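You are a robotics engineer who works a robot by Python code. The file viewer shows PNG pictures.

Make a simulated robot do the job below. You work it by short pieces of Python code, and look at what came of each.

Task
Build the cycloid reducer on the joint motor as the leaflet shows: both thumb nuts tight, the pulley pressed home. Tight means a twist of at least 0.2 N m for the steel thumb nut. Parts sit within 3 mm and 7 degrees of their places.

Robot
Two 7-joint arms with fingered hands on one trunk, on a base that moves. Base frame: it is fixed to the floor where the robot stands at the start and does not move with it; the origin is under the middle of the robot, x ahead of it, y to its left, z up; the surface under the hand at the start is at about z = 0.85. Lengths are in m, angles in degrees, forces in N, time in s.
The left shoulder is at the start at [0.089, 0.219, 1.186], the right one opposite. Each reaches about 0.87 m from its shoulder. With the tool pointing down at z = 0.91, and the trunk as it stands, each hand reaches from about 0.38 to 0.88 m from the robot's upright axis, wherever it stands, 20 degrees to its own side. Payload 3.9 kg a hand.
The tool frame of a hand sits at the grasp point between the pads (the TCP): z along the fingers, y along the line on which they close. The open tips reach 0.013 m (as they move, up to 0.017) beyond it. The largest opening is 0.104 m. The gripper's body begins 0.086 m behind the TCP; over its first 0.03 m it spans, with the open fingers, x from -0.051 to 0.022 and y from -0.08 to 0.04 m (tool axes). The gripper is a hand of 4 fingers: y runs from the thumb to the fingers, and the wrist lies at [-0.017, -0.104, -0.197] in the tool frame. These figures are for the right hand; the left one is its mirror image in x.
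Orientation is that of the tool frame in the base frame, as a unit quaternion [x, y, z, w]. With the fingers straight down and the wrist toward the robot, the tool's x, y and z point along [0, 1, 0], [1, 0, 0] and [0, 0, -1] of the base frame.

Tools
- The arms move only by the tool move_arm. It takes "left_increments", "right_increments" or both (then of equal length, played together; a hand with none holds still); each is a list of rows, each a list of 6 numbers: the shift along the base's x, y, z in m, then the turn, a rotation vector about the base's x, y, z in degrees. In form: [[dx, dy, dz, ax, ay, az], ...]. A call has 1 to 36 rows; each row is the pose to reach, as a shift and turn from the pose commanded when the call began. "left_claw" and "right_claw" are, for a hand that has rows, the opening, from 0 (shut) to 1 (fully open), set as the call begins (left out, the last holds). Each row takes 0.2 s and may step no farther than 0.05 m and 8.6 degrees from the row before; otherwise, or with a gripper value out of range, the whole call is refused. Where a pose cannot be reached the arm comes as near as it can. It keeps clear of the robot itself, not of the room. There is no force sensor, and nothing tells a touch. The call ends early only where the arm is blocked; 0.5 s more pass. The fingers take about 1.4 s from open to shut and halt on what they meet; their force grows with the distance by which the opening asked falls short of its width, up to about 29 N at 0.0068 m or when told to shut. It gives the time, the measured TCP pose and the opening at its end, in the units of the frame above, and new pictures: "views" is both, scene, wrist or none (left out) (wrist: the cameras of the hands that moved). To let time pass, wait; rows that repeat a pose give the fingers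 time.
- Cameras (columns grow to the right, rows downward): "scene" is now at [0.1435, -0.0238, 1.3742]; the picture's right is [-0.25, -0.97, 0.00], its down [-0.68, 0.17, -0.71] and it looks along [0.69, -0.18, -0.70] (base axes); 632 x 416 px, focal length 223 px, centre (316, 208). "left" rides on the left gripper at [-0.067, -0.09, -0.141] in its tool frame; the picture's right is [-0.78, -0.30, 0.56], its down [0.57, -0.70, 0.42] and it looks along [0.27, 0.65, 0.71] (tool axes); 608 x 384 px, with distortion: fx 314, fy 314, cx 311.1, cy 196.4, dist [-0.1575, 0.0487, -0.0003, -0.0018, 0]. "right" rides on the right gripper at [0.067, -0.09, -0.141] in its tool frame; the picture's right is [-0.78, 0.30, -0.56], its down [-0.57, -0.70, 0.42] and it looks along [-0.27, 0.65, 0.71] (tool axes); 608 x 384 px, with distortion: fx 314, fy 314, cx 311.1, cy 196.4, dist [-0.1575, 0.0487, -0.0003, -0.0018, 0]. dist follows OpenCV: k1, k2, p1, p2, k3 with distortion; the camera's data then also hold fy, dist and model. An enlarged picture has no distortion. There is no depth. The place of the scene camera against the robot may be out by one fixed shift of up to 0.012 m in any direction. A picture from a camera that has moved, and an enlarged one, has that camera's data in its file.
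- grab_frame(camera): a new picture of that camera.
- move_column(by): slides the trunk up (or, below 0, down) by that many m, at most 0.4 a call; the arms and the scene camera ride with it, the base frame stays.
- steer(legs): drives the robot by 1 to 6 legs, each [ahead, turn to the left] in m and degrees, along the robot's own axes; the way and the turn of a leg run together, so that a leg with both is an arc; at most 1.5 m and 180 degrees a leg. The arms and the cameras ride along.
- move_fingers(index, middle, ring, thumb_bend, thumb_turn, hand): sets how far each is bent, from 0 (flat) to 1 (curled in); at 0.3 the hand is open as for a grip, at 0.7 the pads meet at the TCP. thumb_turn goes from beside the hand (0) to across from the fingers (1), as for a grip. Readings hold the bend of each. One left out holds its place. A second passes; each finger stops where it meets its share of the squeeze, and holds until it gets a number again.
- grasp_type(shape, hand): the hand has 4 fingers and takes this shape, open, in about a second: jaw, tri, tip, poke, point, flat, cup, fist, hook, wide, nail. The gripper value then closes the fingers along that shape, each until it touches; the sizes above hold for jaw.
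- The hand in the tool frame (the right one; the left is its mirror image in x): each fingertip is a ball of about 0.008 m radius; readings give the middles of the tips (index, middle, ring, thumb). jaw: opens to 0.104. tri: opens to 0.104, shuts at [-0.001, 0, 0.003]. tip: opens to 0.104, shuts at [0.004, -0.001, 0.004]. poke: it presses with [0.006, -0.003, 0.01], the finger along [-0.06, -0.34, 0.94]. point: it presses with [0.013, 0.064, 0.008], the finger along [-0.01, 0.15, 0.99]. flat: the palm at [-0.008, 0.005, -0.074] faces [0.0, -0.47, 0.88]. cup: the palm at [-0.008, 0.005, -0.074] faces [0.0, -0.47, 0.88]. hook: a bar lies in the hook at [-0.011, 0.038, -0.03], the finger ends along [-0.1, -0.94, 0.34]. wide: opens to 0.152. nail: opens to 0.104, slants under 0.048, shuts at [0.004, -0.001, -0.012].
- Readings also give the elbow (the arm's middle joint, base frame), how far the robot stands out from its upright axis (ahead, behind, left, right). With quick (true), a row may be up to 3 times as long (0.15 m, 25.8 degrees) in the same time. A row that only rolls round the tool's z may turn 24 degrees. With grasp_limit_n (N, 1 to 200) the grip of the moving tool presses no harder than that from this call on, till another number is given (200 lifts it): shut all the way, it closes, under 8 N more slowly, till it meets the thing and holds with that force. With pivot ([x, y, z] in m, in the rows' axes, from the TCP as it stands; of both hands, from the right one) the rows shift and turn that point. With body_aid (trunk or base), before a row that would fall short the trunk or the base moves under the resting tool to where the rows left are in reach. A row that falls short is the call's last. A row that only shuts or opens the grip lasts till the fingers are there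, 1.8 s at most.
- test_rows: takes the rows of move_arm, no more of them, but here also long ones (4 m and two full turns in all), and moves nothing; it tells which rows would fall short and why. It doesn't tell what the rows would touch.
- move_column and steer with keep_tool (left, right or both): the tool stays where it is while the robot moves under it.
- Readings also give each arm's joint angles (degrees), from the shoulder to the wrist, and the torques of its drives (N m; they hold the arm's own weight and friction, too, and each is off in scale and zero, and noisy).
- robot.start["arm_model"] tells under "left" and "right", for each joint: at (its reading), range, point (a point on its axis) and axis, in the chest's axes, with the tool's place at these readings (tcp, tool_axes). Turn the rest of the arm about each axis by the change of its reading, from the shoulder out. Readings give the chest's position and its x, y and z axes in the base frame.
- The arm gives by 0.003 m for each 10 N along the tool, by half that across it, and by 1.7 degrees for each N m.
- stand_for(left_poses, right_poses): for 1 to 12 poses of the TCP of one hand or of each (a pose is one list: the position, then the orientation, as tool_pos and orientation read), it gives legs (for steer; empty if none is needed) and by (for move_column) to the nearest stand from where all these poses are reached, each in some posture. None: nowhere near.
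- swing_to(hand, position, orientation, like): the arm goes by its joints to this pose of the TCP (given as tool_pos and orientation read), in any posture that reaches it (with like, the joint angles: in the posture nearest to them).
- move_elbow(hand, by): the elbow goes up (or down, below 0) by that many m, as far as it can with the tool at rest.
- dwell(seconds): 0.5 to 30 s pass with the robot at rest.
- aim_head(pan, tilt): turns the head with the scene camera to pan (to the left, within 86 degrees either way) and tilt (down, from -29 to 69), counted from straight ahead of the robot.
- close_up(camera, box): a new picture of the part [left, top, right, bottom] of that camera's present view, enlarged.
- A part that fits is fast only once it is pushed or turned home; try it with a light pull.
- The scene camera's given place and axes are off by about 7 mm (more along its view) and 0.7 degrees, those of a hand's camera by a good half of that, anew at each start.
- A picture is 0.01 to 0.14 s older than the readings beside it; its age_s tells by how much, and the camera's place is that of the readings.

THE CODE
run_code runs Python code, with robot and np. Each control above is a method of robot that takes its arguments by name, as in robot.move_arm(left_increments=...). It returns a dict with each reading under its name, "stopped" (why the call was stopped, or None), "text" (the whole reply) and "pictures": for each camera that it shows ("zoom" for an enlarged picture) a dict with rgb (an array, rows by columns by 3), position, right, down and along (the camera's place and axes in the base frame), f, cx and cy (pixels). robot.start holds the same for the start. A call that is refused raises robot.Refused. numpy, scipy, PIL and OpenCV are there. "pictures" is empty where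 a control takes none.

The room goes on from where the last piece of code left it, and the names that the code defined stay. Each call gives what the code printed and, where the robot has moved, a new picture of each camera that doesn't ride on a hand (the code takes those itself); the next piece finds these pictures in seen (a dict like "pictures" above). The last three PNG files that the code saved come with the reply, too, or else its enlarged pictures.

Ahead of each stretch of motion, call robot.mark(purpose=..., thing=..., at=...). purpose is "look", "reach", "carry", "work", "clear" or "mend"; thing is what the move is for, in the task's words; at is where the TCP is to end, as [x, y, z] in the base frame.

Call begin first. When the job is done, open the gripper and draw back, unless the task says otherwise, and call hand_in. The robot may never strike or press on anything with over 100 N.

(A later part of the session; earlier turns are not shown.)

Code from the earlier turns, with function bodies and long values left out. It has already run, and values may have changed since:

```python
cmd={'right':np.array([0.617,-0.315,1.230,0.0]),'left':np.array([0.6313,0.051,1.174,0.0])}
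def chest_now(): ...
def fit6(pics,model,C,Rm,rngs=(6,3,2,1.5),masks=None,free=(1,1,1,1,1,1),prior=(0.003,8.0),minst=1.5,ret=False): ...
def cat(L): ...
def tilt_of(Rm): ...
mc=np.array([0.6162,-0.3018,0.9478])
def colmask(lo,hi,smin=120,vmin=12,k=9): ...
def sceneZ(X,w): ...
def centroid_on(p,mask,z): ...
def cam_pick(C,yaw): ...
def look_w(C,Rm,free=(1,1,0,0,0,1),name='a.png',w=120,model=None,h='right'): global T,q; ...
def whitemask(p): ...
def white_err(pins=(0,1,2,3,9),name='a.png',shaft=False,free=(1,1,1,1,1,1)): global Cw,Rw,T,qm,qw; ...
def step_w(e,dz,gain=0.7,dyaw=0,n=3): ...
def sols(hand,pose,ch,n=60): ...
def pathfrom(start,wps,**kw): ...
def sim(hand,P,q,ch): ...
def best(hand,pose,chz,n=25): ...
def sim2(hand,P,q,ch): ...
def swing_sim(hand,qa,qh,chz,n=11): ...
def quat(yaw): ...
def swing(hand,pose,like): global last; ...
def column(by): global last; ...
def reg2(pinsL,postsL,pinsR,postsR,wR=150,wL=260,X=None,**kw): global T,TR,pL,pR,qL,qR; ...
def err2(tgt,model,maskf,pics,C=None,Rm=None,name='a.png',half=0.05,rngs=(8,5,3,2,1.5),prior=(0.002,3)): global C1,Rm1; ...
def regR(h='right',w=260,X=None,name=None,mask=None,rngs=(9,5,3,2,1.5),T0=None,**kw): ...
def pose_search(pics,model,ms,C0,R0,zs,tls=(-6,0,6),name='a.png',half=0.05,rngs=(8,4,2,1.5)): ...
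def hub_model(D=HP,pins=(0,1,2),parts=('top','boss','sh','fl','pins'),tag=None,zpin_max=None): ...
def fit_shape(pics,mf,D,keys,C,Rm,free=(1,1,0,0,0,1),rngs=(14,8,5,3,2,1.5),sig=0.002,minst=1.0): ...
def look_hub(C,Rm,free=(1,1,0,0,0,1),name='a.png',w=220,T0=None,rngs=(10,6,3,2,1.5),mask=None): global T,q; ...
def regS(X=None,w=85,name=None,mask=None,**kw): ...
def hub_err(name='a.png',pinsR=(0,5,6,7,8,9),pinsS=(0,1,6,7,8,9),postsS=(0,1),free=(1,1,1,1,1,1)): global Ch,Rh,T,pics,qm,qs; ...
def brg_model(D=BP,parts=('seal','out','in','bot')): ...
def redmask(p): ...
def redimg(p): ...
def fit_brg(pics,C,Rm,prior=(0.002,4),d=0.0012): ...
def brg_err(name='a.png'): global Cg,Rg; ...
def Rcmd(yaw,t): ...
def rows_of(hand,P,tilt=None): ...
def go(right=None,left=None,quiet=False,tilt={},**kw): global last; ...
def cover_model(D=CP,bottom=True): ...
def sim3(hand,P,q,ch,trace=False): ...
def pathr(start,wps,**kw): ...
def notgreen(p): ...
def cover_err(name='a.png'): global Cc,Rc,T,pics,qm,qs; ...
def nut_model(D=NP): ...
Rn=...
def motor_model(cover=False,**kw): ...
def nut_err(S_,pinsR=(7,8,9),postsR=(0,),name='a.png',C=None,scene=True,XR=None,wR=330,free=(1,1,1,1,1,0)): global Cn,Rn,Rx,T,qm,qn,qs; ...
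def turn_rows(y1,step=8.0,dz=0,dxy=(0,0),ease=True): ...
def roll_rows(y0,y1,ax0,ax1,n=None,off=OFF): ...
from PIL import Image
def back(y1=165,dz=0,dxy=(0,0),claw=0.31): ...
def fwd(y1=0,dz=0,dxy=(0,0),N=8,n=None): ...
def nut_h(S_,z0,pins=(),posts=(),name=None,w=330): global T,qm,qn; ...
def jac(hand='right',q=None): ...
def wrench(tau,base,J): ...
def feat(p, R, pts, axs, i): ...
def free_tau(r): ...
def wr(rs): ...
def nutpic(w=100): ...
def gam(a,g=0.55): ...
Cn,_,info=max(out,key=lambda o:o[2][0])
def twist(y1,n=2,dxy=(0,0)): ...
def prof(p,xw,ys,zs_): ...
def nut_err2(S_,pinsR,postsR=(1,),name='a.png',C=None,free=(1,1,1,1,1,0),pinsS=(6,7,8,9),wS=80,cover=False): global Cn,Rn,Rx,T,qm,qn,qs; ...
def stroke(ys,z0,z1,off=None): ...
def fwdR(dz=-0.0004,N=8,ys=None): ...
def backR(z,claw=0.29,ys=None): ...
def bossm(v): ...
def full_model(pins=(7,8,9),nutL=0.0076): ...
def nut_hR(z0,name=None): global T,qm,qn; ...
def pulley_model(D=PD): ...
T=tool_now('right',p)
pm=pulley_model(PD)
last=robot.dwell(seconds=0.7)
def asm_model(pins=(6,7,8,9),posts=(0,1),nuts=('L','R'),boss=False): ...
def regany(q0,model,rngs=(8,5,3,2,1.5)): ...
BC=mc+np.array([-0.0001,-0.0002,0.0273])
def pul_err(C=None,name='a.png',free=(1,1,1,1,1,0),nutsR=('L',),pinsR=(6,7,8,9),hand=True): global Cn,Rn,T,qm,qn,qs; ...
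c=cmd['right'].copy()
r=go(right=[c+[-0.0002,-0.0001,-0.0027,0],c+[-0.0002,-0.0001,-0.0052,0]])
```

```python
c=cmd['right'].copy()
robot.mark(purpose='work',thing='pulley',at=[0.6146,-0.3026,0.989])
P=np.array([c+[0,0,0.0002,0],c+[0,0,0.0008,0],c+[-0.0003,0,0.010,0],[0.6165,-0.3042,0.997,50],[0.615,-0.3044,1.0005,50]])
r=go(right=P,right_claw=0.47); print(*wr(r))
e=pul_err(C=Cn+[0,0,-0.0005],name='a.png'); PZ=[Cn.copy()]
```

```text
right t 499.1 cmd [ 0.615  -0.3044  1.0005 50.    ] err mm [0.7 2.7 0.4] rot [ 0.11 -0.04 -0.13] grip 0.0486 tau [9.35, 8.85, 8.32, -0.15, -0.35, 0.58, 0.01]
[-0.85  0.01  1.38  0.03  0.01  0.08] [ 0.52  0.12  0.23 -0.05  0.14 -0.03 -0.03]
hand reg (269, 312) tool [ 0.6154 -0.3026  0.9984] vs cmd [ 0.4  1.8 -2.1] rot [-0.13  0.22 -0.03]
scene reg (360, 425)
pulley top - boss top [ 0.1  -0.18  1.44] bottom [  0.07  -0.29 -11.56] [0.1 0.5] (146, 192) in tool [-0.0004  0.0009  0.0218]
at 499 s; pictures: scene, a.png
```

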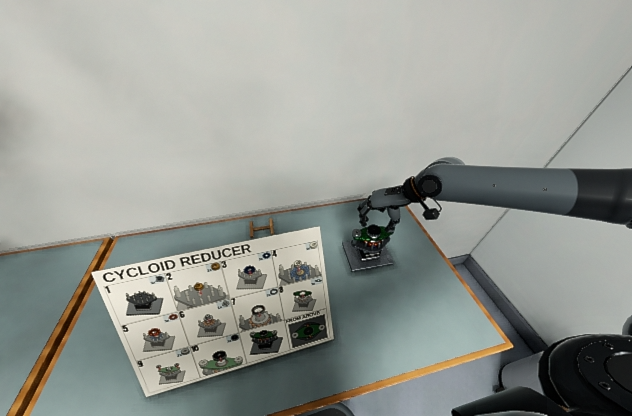

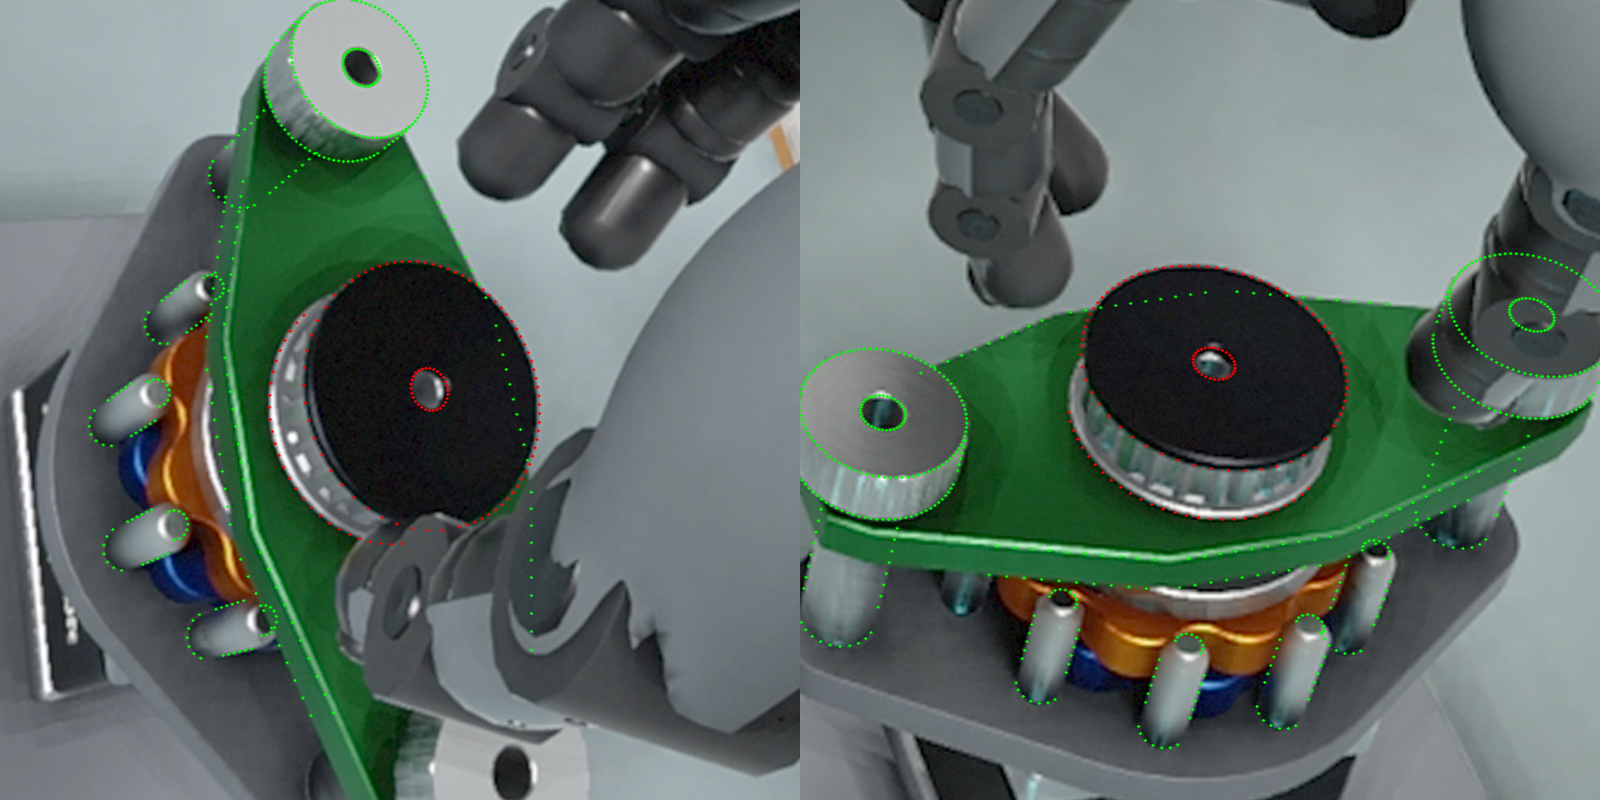

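```python
c=cmd['right'].copy(); xy=[0.6143,-0.3043]
P=np.array([c,c,np.r_[xy,0.998,50],np.r_[xy,0.994,50],np.r_[xy,0.990,50],np.r_[xy,0.9865,50],np.r_[xy,0.984,50]])
r=go(right=P,right_claw=0,grasp_limit_n=200); print(r['right_fingertips'],r['right_bend'],*wr(r))
e=pul_err(C=PZ[0],name='a.png',free=(1,1,1,0,0,0))
```

```text
right t 502.6 cmd [ 0.6143 -0.3043  0.984  50.    ] err mm [0.  3.9 6.6] rot [ 0.38 -0.63 -0.13] grip 0.0 tau [3.18, 7.03, 2.74, 0.44, -0.19, -0.81, -0.2]
[[0.0066, 0.004, 0.0041], [-0.0109, -0.0006, 0.0026], [-0.03, -0.0047, -0.0638], [-0.0007, -0.0025, 0.0021]] [0.71, 0.72, 1.0, 0.71, 1.0] [ -0.8   -0.07 -12.26   0.01  -0.     0.12] [-5.32 -1.81 -5.24  0.31  0.29 -1.31 -0.21]
hand reg (259, 307) tool [ 0.6151 -0.3011  0.9895] vs cmd [0.8 3.2 5.5] rot [ 0.03 -0.25 -0.02]
scene reg (447, 495)
pulley top - boss top [0.25 0.71 2.29] bottom [  0.25   0.71 -10.71] [0. 0.] (104, 138) in tool [-0.001   0.0006  0.0121]
at 503 s; pictures: scene, a.png
```

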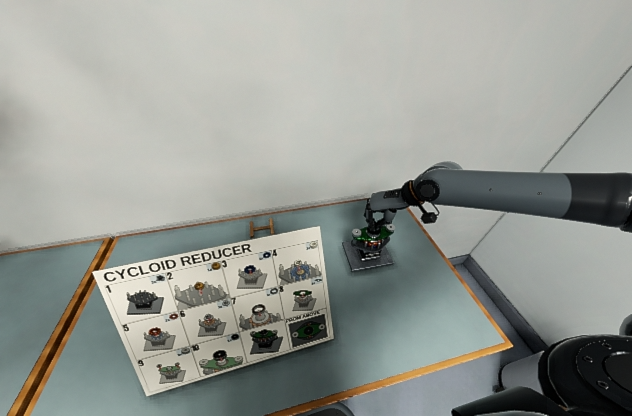

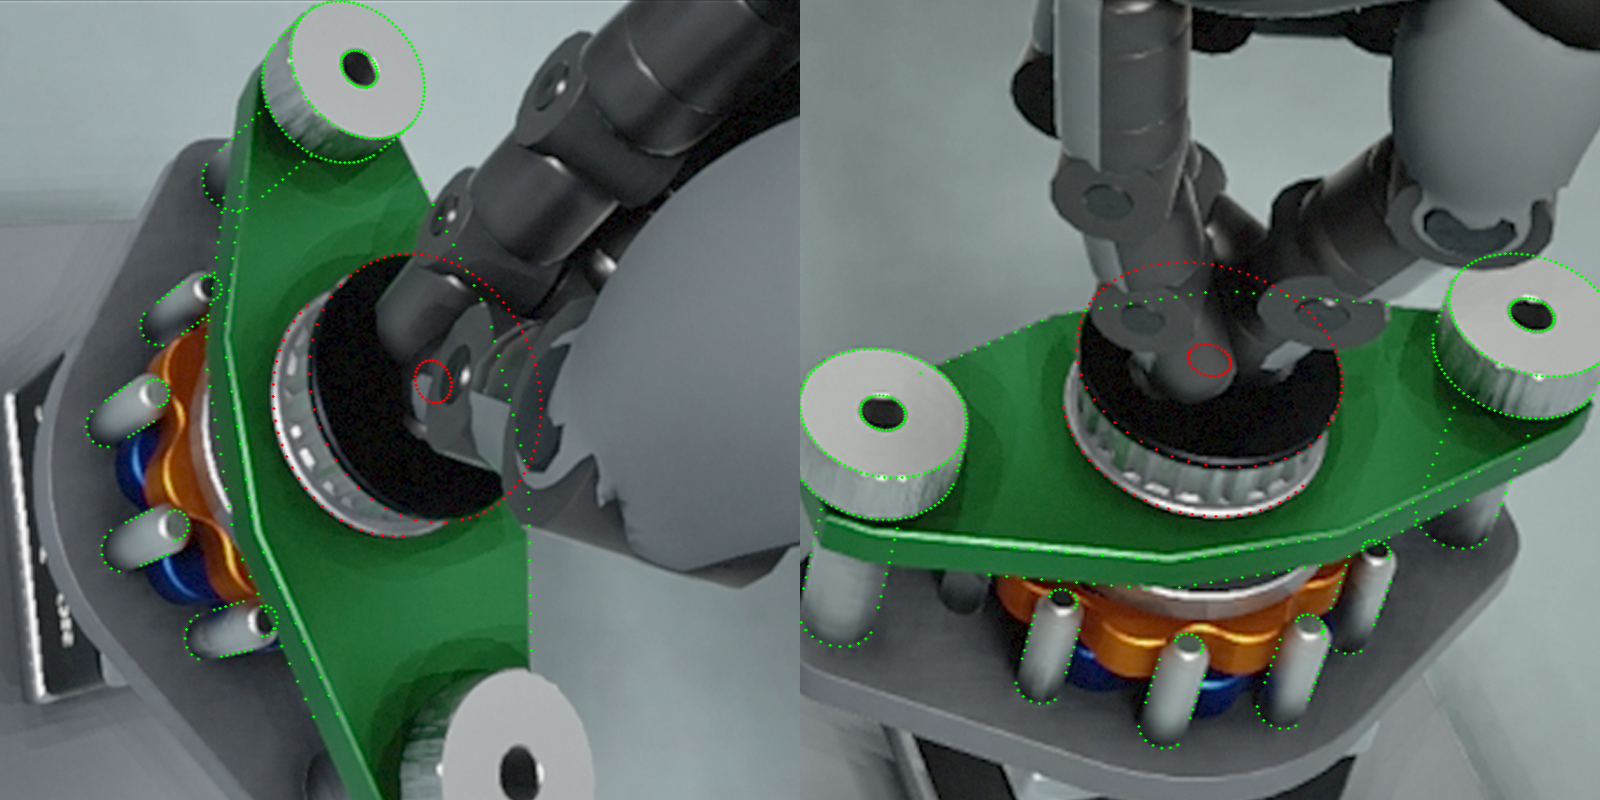

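```python
P=np.array([np.r_[xy[0],xy[1]-0.0005,0.980,50],np.r_[xy[0],xy[1]-0.001,0.976,50],np.r_[xy[0],xy[1]-0.0015,0.9725,50]])
r=go(right=P); print(r['right_fingertips'],r['right_bend'],*wr(r))
e=pul_err(C=PZ[0],name='a.png',free=(1,1,1,0,0,0))
```

```text
right t 503.5 cmd [ 0.6143 -0.3058  0.9725 50.    ] err mm [ 0.   5.6 18. ] rot [ 0.22 -1.06  0.01] grip 0.0 tau [-3.45, 2.76, -3.46, 0.14, -0.18, -2.15, -0.42]
[[0.0066, 0.004, 0.0041], [-0.0109, -0.0006, 0.0026], [-0.03, -0.0047, -0.0638], [-0.0007, -0.0025, 0.0021]] [0.71, 0.72, 1.0, 0.71, 1.0] [  2.58   1.05 -30.67  -0.06   0.07   0.13] [-11.59  -6.13 -11.37  -0.17   0.29  -2.53  -0.39]
hand reg (267, 310) tool [ 0.6152 -0.3009  0.9893] vs cmd [ 0.9  4.9 16.8] rot [ 0.08 -0.82  0.03]
scene reg (450, 507)
pulley top - boss top [0.29 0.68 2.25] bottom [  0.29   0.68 -10.75] [0. 0.] (101, 124) in tool [-0.0011  0.0003  0.012 ]
at 503 s; pictures: scene, a.png
```

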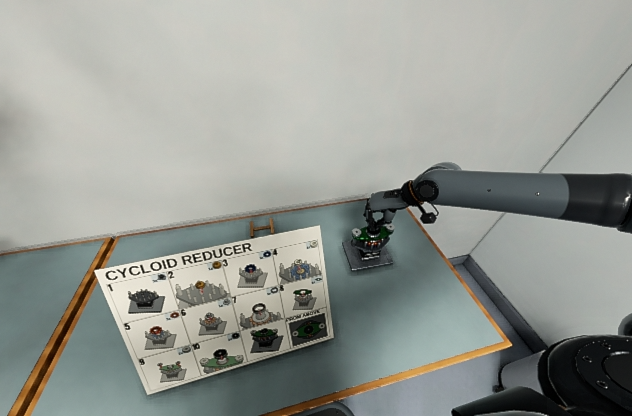

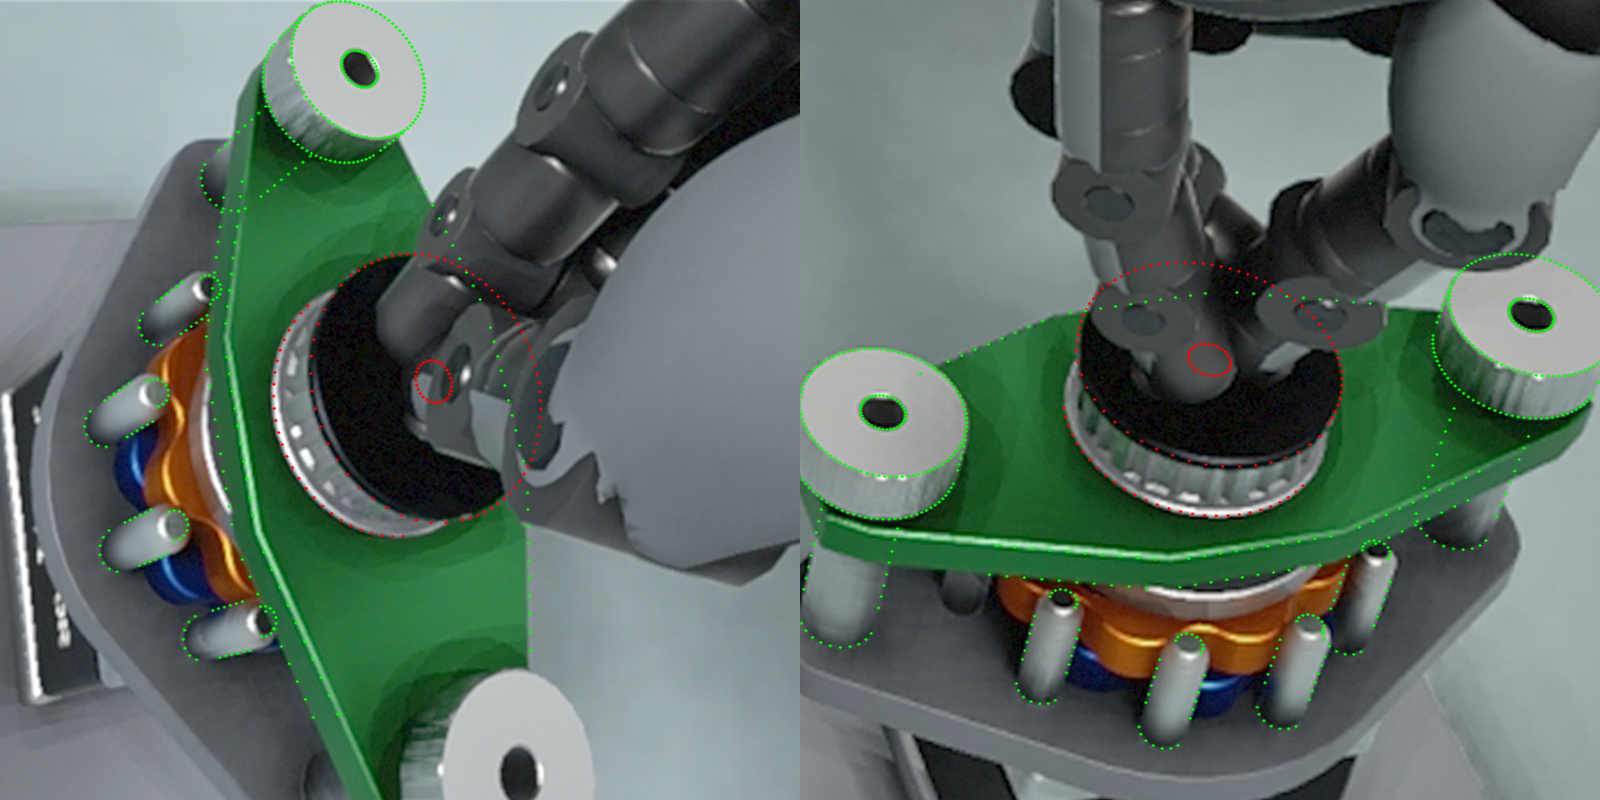

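```python
robot.mark(purpose='clear',thing='pulley',at=[0.6154,-0.3026,0.9985])
P=np.array([np.r_[xy[0],xy[1]-0.001,0.981,50],np.r_[xy[0],xy[1],0.991,50],[0.615,-0.3044,1.0005,50]])
r=go(right=P); print(*wr(r))
e=pul_err(C=PZ[0],name='a.png',free=(1,1,1,0,0,0))
zs=sceneZ(mc+[0,0,0.02],45); Image.fromarray(gam(zs['rgb'],0.6)).resize((1264,832),Image.BICUBIC).save('b.png')
```

```text
right t 504.6 cmd [ 0.615  -0.3044  1.0005 50.    ] err mm [-1.7  2.7  0.6] rot [ 0.07 -0.15  0.01] grip 0.0 tau [9.06, 8.61, 7.84, -0.11, -0.51, 0.66, 0.0]
[ 0.46  0.15 -0.44  0.    0.    0.04] [ 0.31 -0.18 -0.24 -0.05 -0.03  0.04 -0.04]
hand reg (271, 311) tool [ 0.6144 -0.3029  0.9996] vs cmd [-0.6  1.5 -0.9] rot [-0.1   0.21  0.07]
scene reg (458, 521)
pulley top - boss top [ 0.65 -0.04  1.61] bottom [  0.65  -0.04 -11.39] [0. 0.] (125, 162) in tool [-0.0013  0.0023  0.0229]
at 511 s; pictures: scene, a.png, b.png
```

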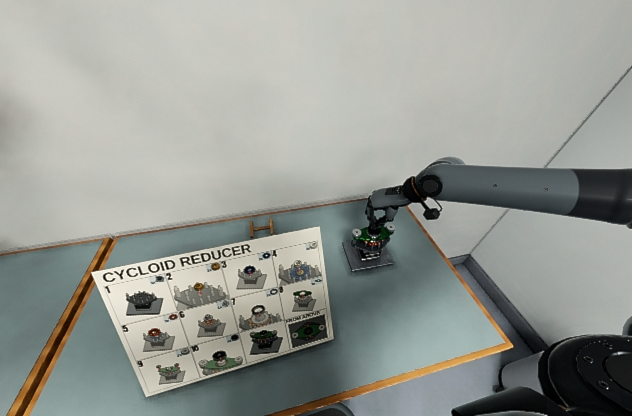

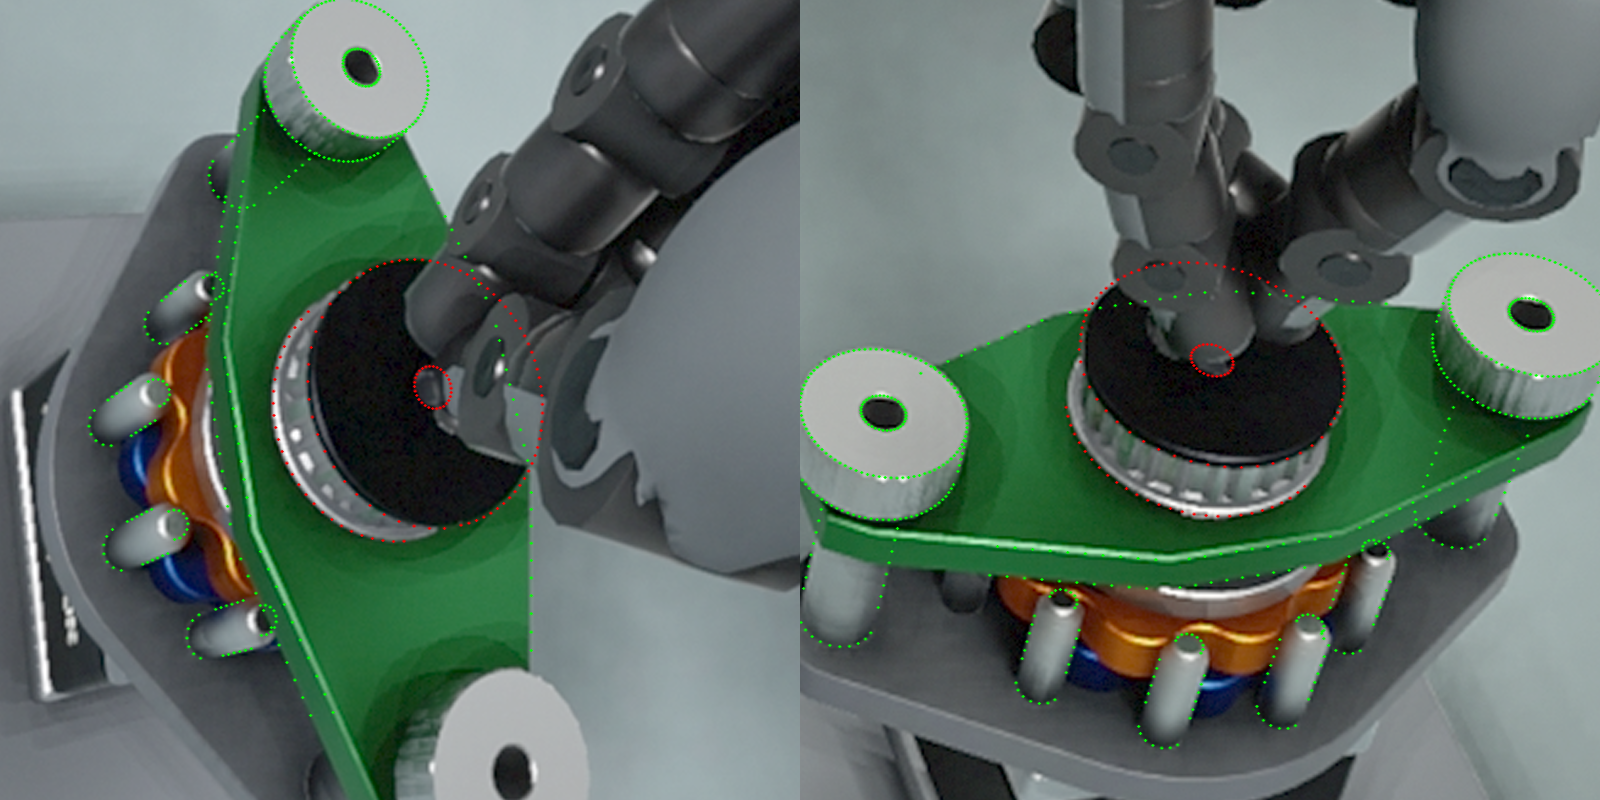

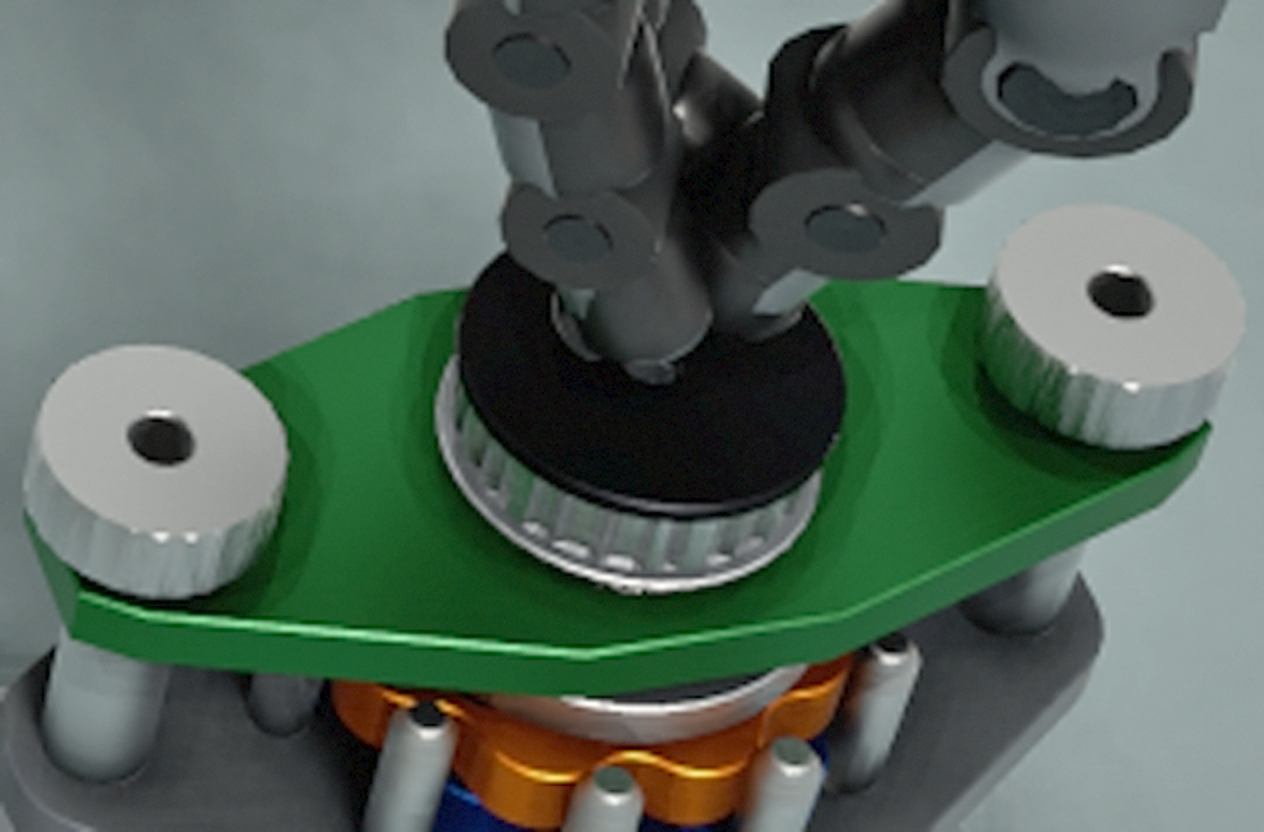

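```python
robot.mark(purpose='work',thing='pulley',at=[0.6172,-0.3012,0.977])
c=cmd['right'].copy(); g=np.array([0.6172,-0.3029,0.9792,50])
P=np.array([c,np.r_[0.616,-0.3037,1.0003,50],np.r_[g[:2],0.999,50],np.r_[g[:2],0.991,50],np.r_[g[:2],0.983,50],g])
r=go(right=P,right_claw=0.49); print(*wr(r))
e=pul_err(C=PZ[0],name='a.png',free=(1,1,1,0,0,0)); it=T[1].T@(Cn-T[0])
```

```text
right t 513.9 cmd [ 0.6172 -0.3029  0.9792 50.    ] err mm [0.3 0.9 0. ] rot [ 0.07 -0.15  0.01] grip 0.0497 tau [9.12, 9.21, 8.26, 0.69, -0.47, 0.67, 0.1]
[-0.51  0.22  0.85 -0.01 -0.02 -0.05] [0.04 0.25 0.17 0.49 0.02 0.04 0.06]
hand reg (238, 274) tool [ 0.6174 -0.3019  0.9768] vs cmd [ 0.2  1.  -2.4] rot [0.01 0.21 0.03]
scene reg (353, 426)
pulley top - boss top [ 0.32 -0.06  1.86] bottom [  0.32  -0.06 -11.14] [0. 0.] (145, 175) in tool [ 0.0006 -0.0008 -0.0002]
at 514 s; pictures: scene, a.png
```

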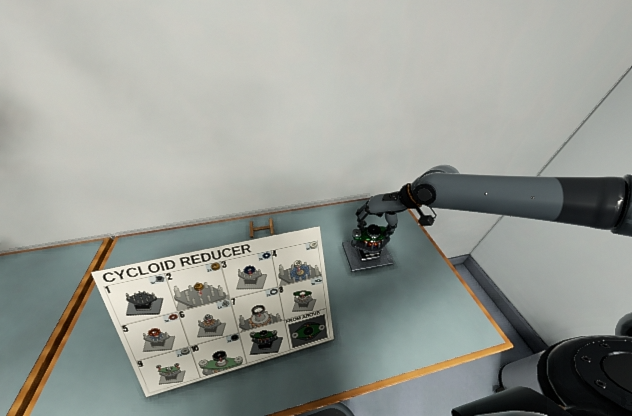

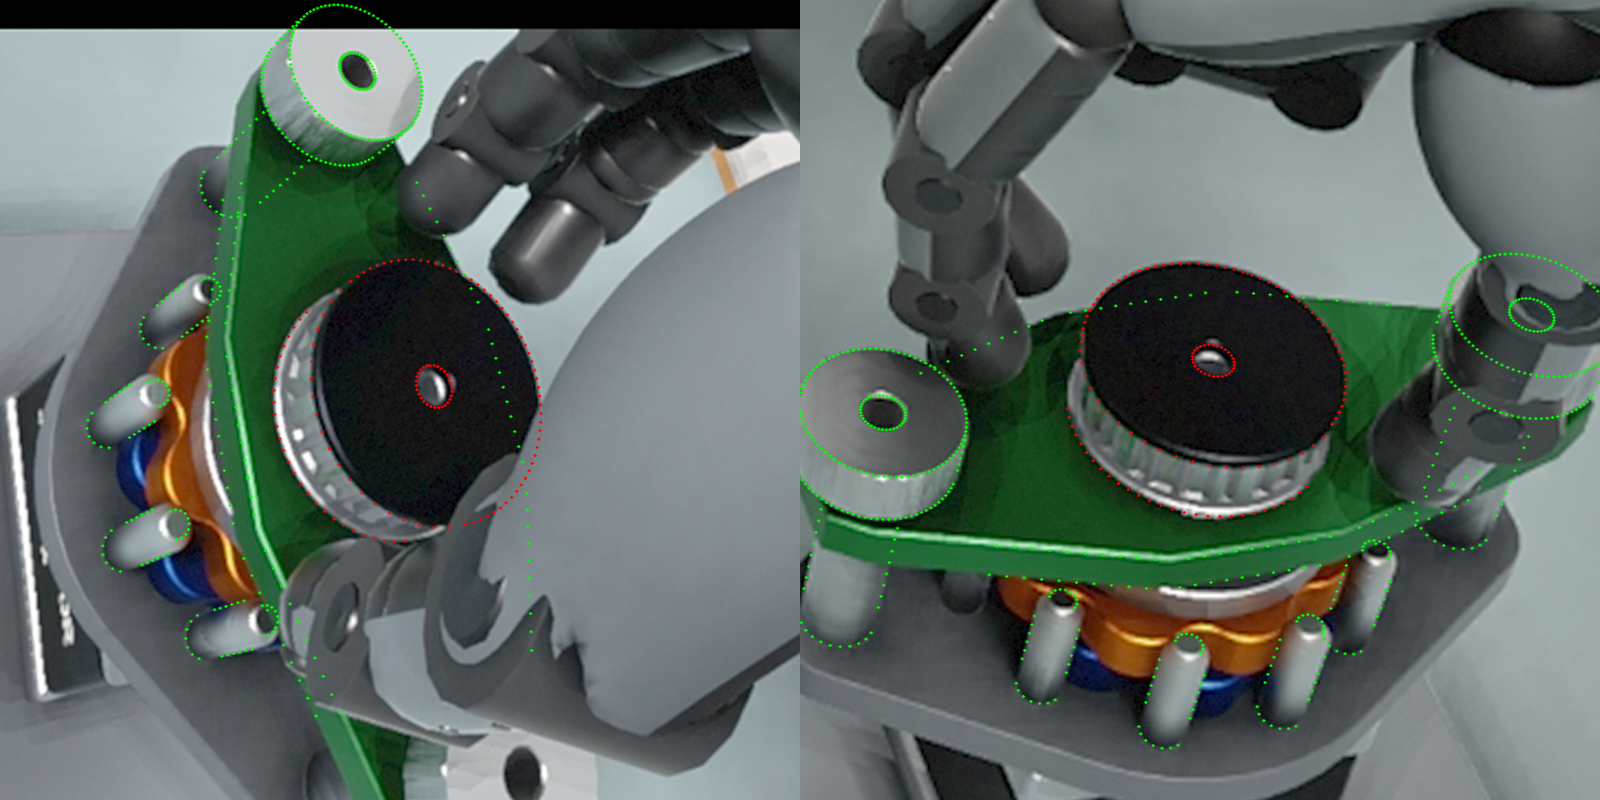

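```python
c=cmd['right'].copy()
r=go(right=np.array([c,c,c,c,c,c,c+[0,0,0.0025,0],c+[0,0,0.005,0]]),right_claw=0,grasp_limit_n=3); print(r['right_fingertips'],r['right_bend'],*wr(r))
e=pul_err(C=PZ[0]+[0,0,0.0015],name='a.png',free=(1,1,1,0,0,0))
```

```text
right t 516.8 cmd [ 0.6172 -0.3029  0.9842 50.    ] err mm [ 0.1  2.3 -1. ] rot [0.   0.   0.01] grip 0.0322 tau [10.84, 8.82, 9.46, 0.94, -0.41, 1.13, 0.14]
[[0.009, 0.0251, 0.0032], [-0.0106, 0.0228, 0.0045], [-0.0301, -0.0059, -0.0586], [-0.0008, -0.0275, 0.0032]] [0.57, 0.58, 0.98, 0.57, 1.0] [ 0.18  1.51  3.28 -0.01 -0.01 -0.03] [ 1.77 -0.09  1.35  0.78  0.08  0.5   0.1 ]
hand reg (252, 287) tool [ 0.6176 -0.3012  0.9812] vs cmd [ 0.4  1.7 -3. ] rot [-0.17  0.29  0.01]
scene reg (372, 440)
pulley top - boss top [0.29 0.64 4.63] bottom [ 0.29  0.64 -8.37] [0. 0.] (135, 176) in tool [ 0.0008 -0.0009  0.0014]
at 517 s; pictures: scene, a.png
```

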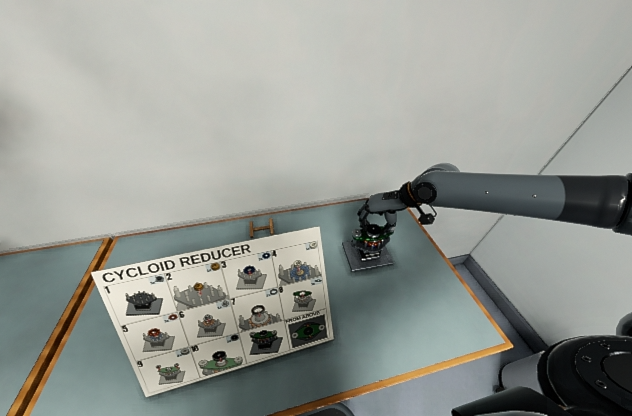

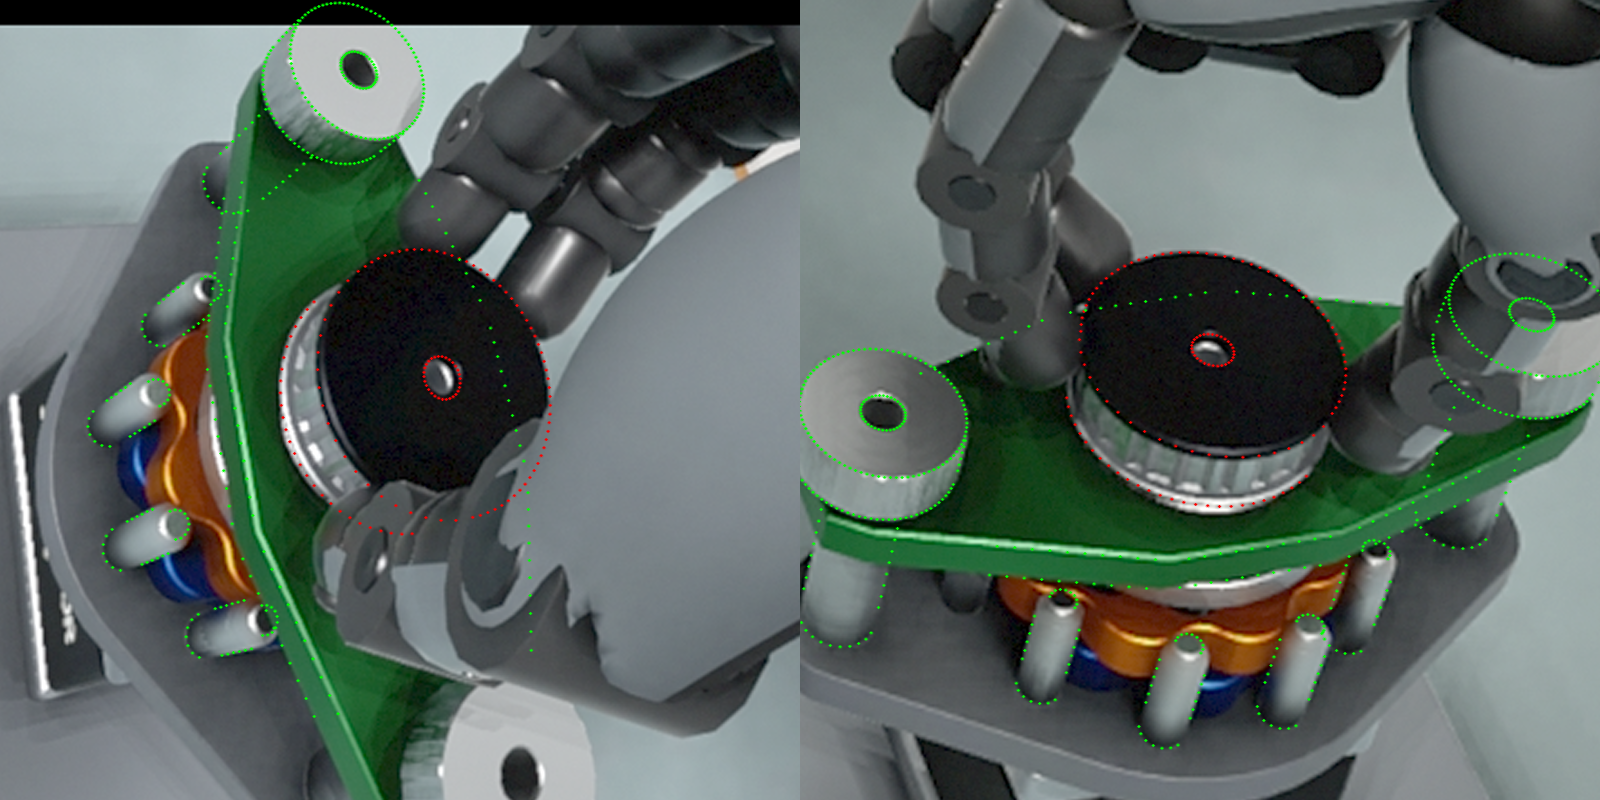

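```python
c=cmd['right'].copy()
r=go(right=np.array([c+[0,0,-0.003,0],c+[0,0,-0.0057,0]])); print(r['right_fingertips'],*wr(r))
e=pul_err(C=PZ[0]+[0,0,0.0005],name='a.png',free=(1,1,1,0,0,0))
```

```text
right t 518.4 cmd [ 0.6172 -0.3029  0.9785 50.    ] err mm [-1.9  1.8 -0.5] rot [ 0.07 -0.15  0.01] grip 0.0315 tau [9.01, 8.71, 8.3, 0.68, -0.42, 0.7, 0.13]
[[0.0092, 0.0228, 0.0036], [-0.0108, 0.0216, 0.0047], [-0.0301, -0.0059, -0.0586], [0.0, -0.0253, 0.0029]] [-0.12  0.67  0.3  -0.01 -0.   -0.08] [ 0.   -0.25  0.23  0.4   0.07  0.08  0.09]
hand reg (230, 273) tool [ 0.6167 -0.3008  0.9753] vs cmd [-0.5  2.1 -3.2] rot [-0.03  0.28  0.12]
scene reg (371, 416)
pulley top - boss top [0.41 0.47 1.97] bottom [  0.41   0.47 -11.03] [0. 0.] (116, 164) in tool [-0.0003 -0.0007 -0.0017]
at 519 s; pictures: scene, a.png
```

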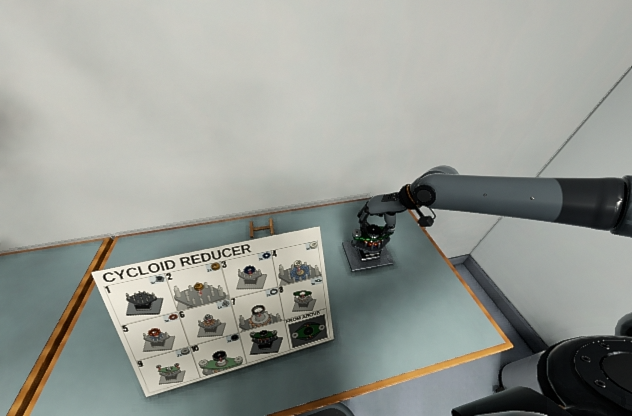

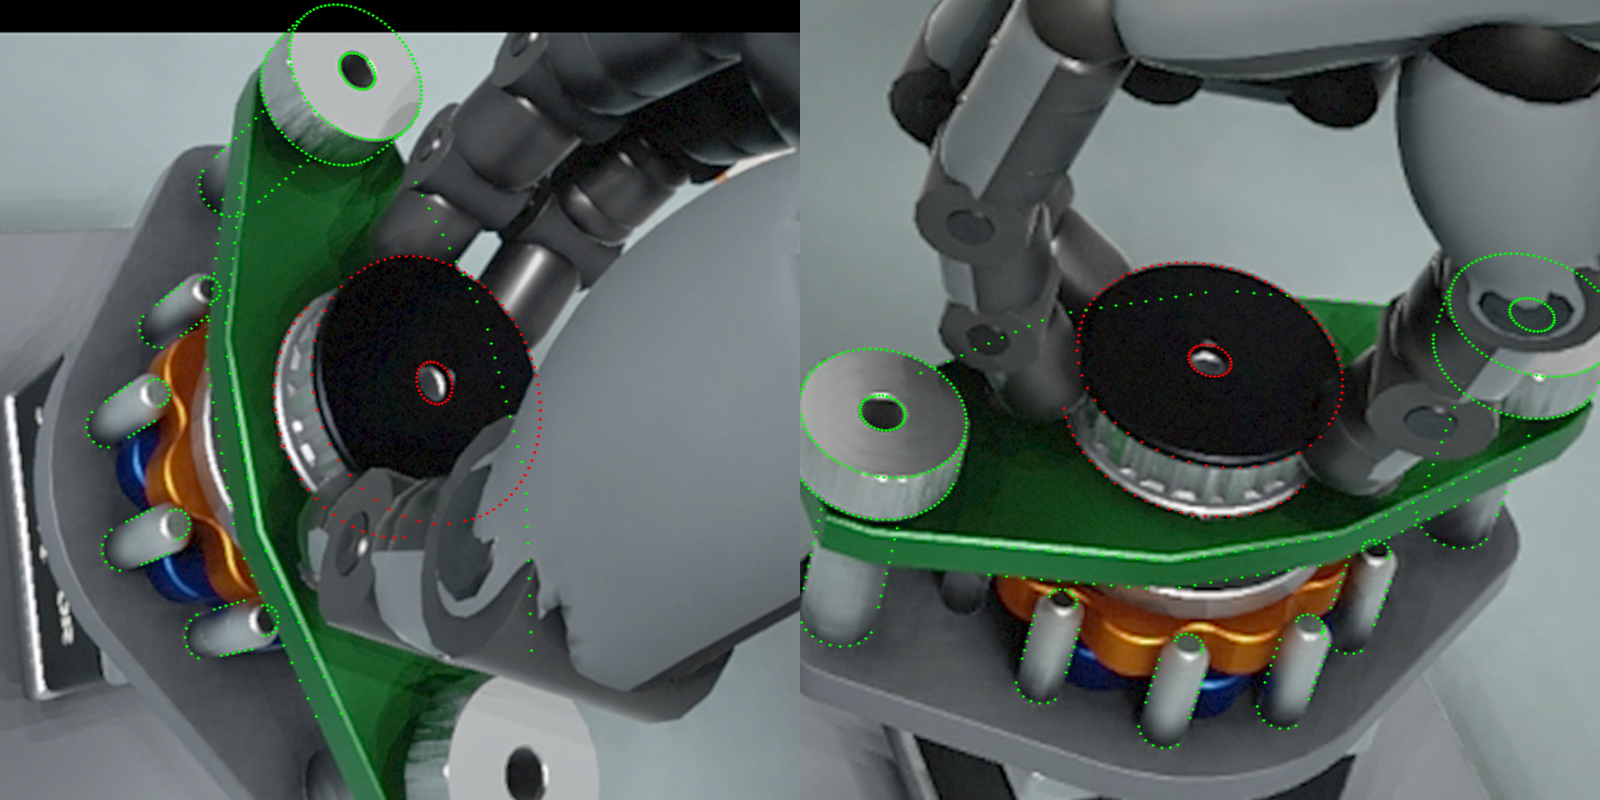

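```python
c=cmd['right'].copy()
robot.mark(purpose='clear',thing='pulley',at=[0.62,-0.41,1.08])
P=np.array([c+[0,0,0.0002,0],c+[0,0,0.0006,0],c+[0,0,0.010,0],c+[0,0,0.024,0],c+[0,-0.002,0.036,0]])
r=go(right=P,right_claw=0.49); print(*wr(r))
e=pul_err(C=PZ[0]+[0,0,0.0003],name='a.png')
```

```text
right t 521.1 cmd [ 0.6172 -0.3049  1.0145 50.    ] err mm [-0.5  2.4  1.6] rot [ 0.07 -0.15  0.01] grip 0.0501 tau [8.89, 8.38, 8.05, -0.52, -0.34, 0.59, 0.0]
[-0.12  0.26 -0.33  0.03  0.02  0.08] [ 0.03 -0.39 -0.12 -0.27  0.15 -0.05 -0.04]
hand reg (262, 312) tool [ 0.6169 -0.3025  1.014 ] vs cmd [-0.3  2.4 -0.5] rot [-0.14  0.11 -0.03]
scene reg (400, 464)
pulley top - boss top [ 0.59 -0.    1.78] bottom [  0.55  -0.09 -11.22] [0.2 0.4] (149, 196) in tool [0.0004 0.0004 0.0371]
at 521 s; pictures: scene, a.png
```

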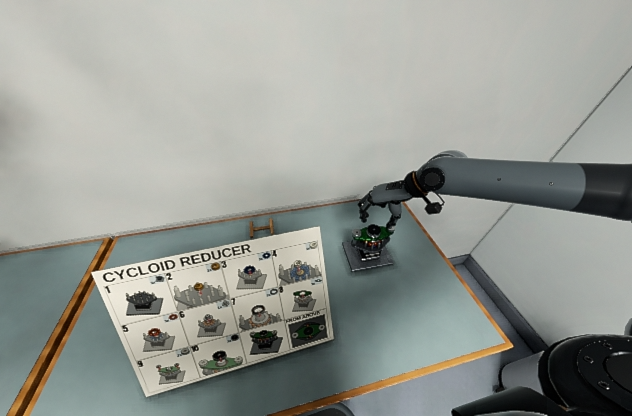

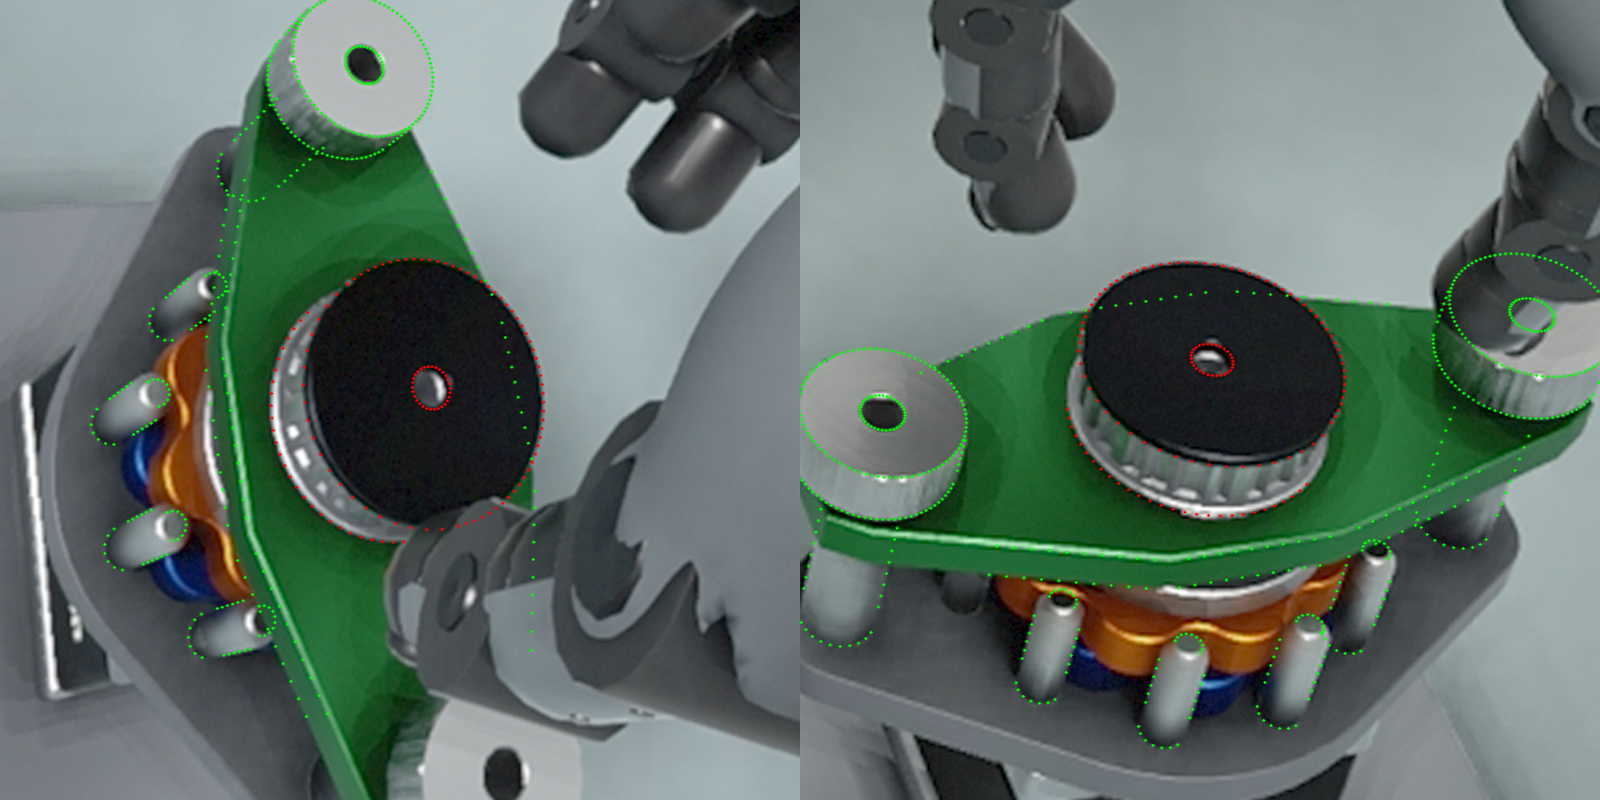

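```python
c=cmd['right'].copy()
P=pathr(c,[c+[0,-0.02,0.04,2],[0.615,-0.42,1.11,60]],step=0.035); print(sim3('right',P,np.array(last['right_joint angles'],float),chest_now()))
r=go(right=P,right_claw=1.0)
zs=sceneZ(mc+[0,0,0.0],75); Image.fromarray(gam(zs['rgb'],0.7)).resize((1264,832),Image.BICUBIC).save('b.png')
mS=asm_model(); qs,i1=regany(sceneZ(mc+[0,0,0.015],70),mS,rngs=(12,8,5,3,2,1.5)); print(i1)
Cn,Rn,info=fit6([qs],pm,BC+[0.0004,0,0.002],np.eye(3),rngs=(8,5,3,2,1.5),free=(0,0,1,1,1,0),prior=(0.002,3),minst=0.8); print('pulley',np.round((Cn-BC)*1e3,2),tilt_of(Rn)[0],info)
p=robot.grab_frame(camera='right')['pictures']['right']; Image.fromarray(gam(p['rgb'],0.8)).resize((1216,768),Image.BICUBIC).save('a.png')
```

```text
(array([ 52.8018, 104.6865, -55.6228, 100.5444, 135.8214, -61.286 , -58.2172]), {'fore': 0.267, 'wrist': 0.267, 'upper': 0.418, 'hand': 0.212, 'cam': 0.233, 'low': 1.345, 'motor': 0.279, 'elb_motor': 0.445, 'up_motor': 0.503, 'elb_leaf': 0.456}, 24, 38)
right t 522.7 cmd [ 0.615 -0.42   1.11  60.   ] err mm [ 1.   0.5 -0.4] rot [ 0.06  0.22 -0.02] grip 0.1 tau [8.78, 9.62, 8.34, -1.4, -0.11, 0.3, 0.08]
(459, 517)
pulley [0.4  0.   1.97] [0.2 0.2] (80, 93)
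at 523 s; pictures: scene, b.png, a.png
```

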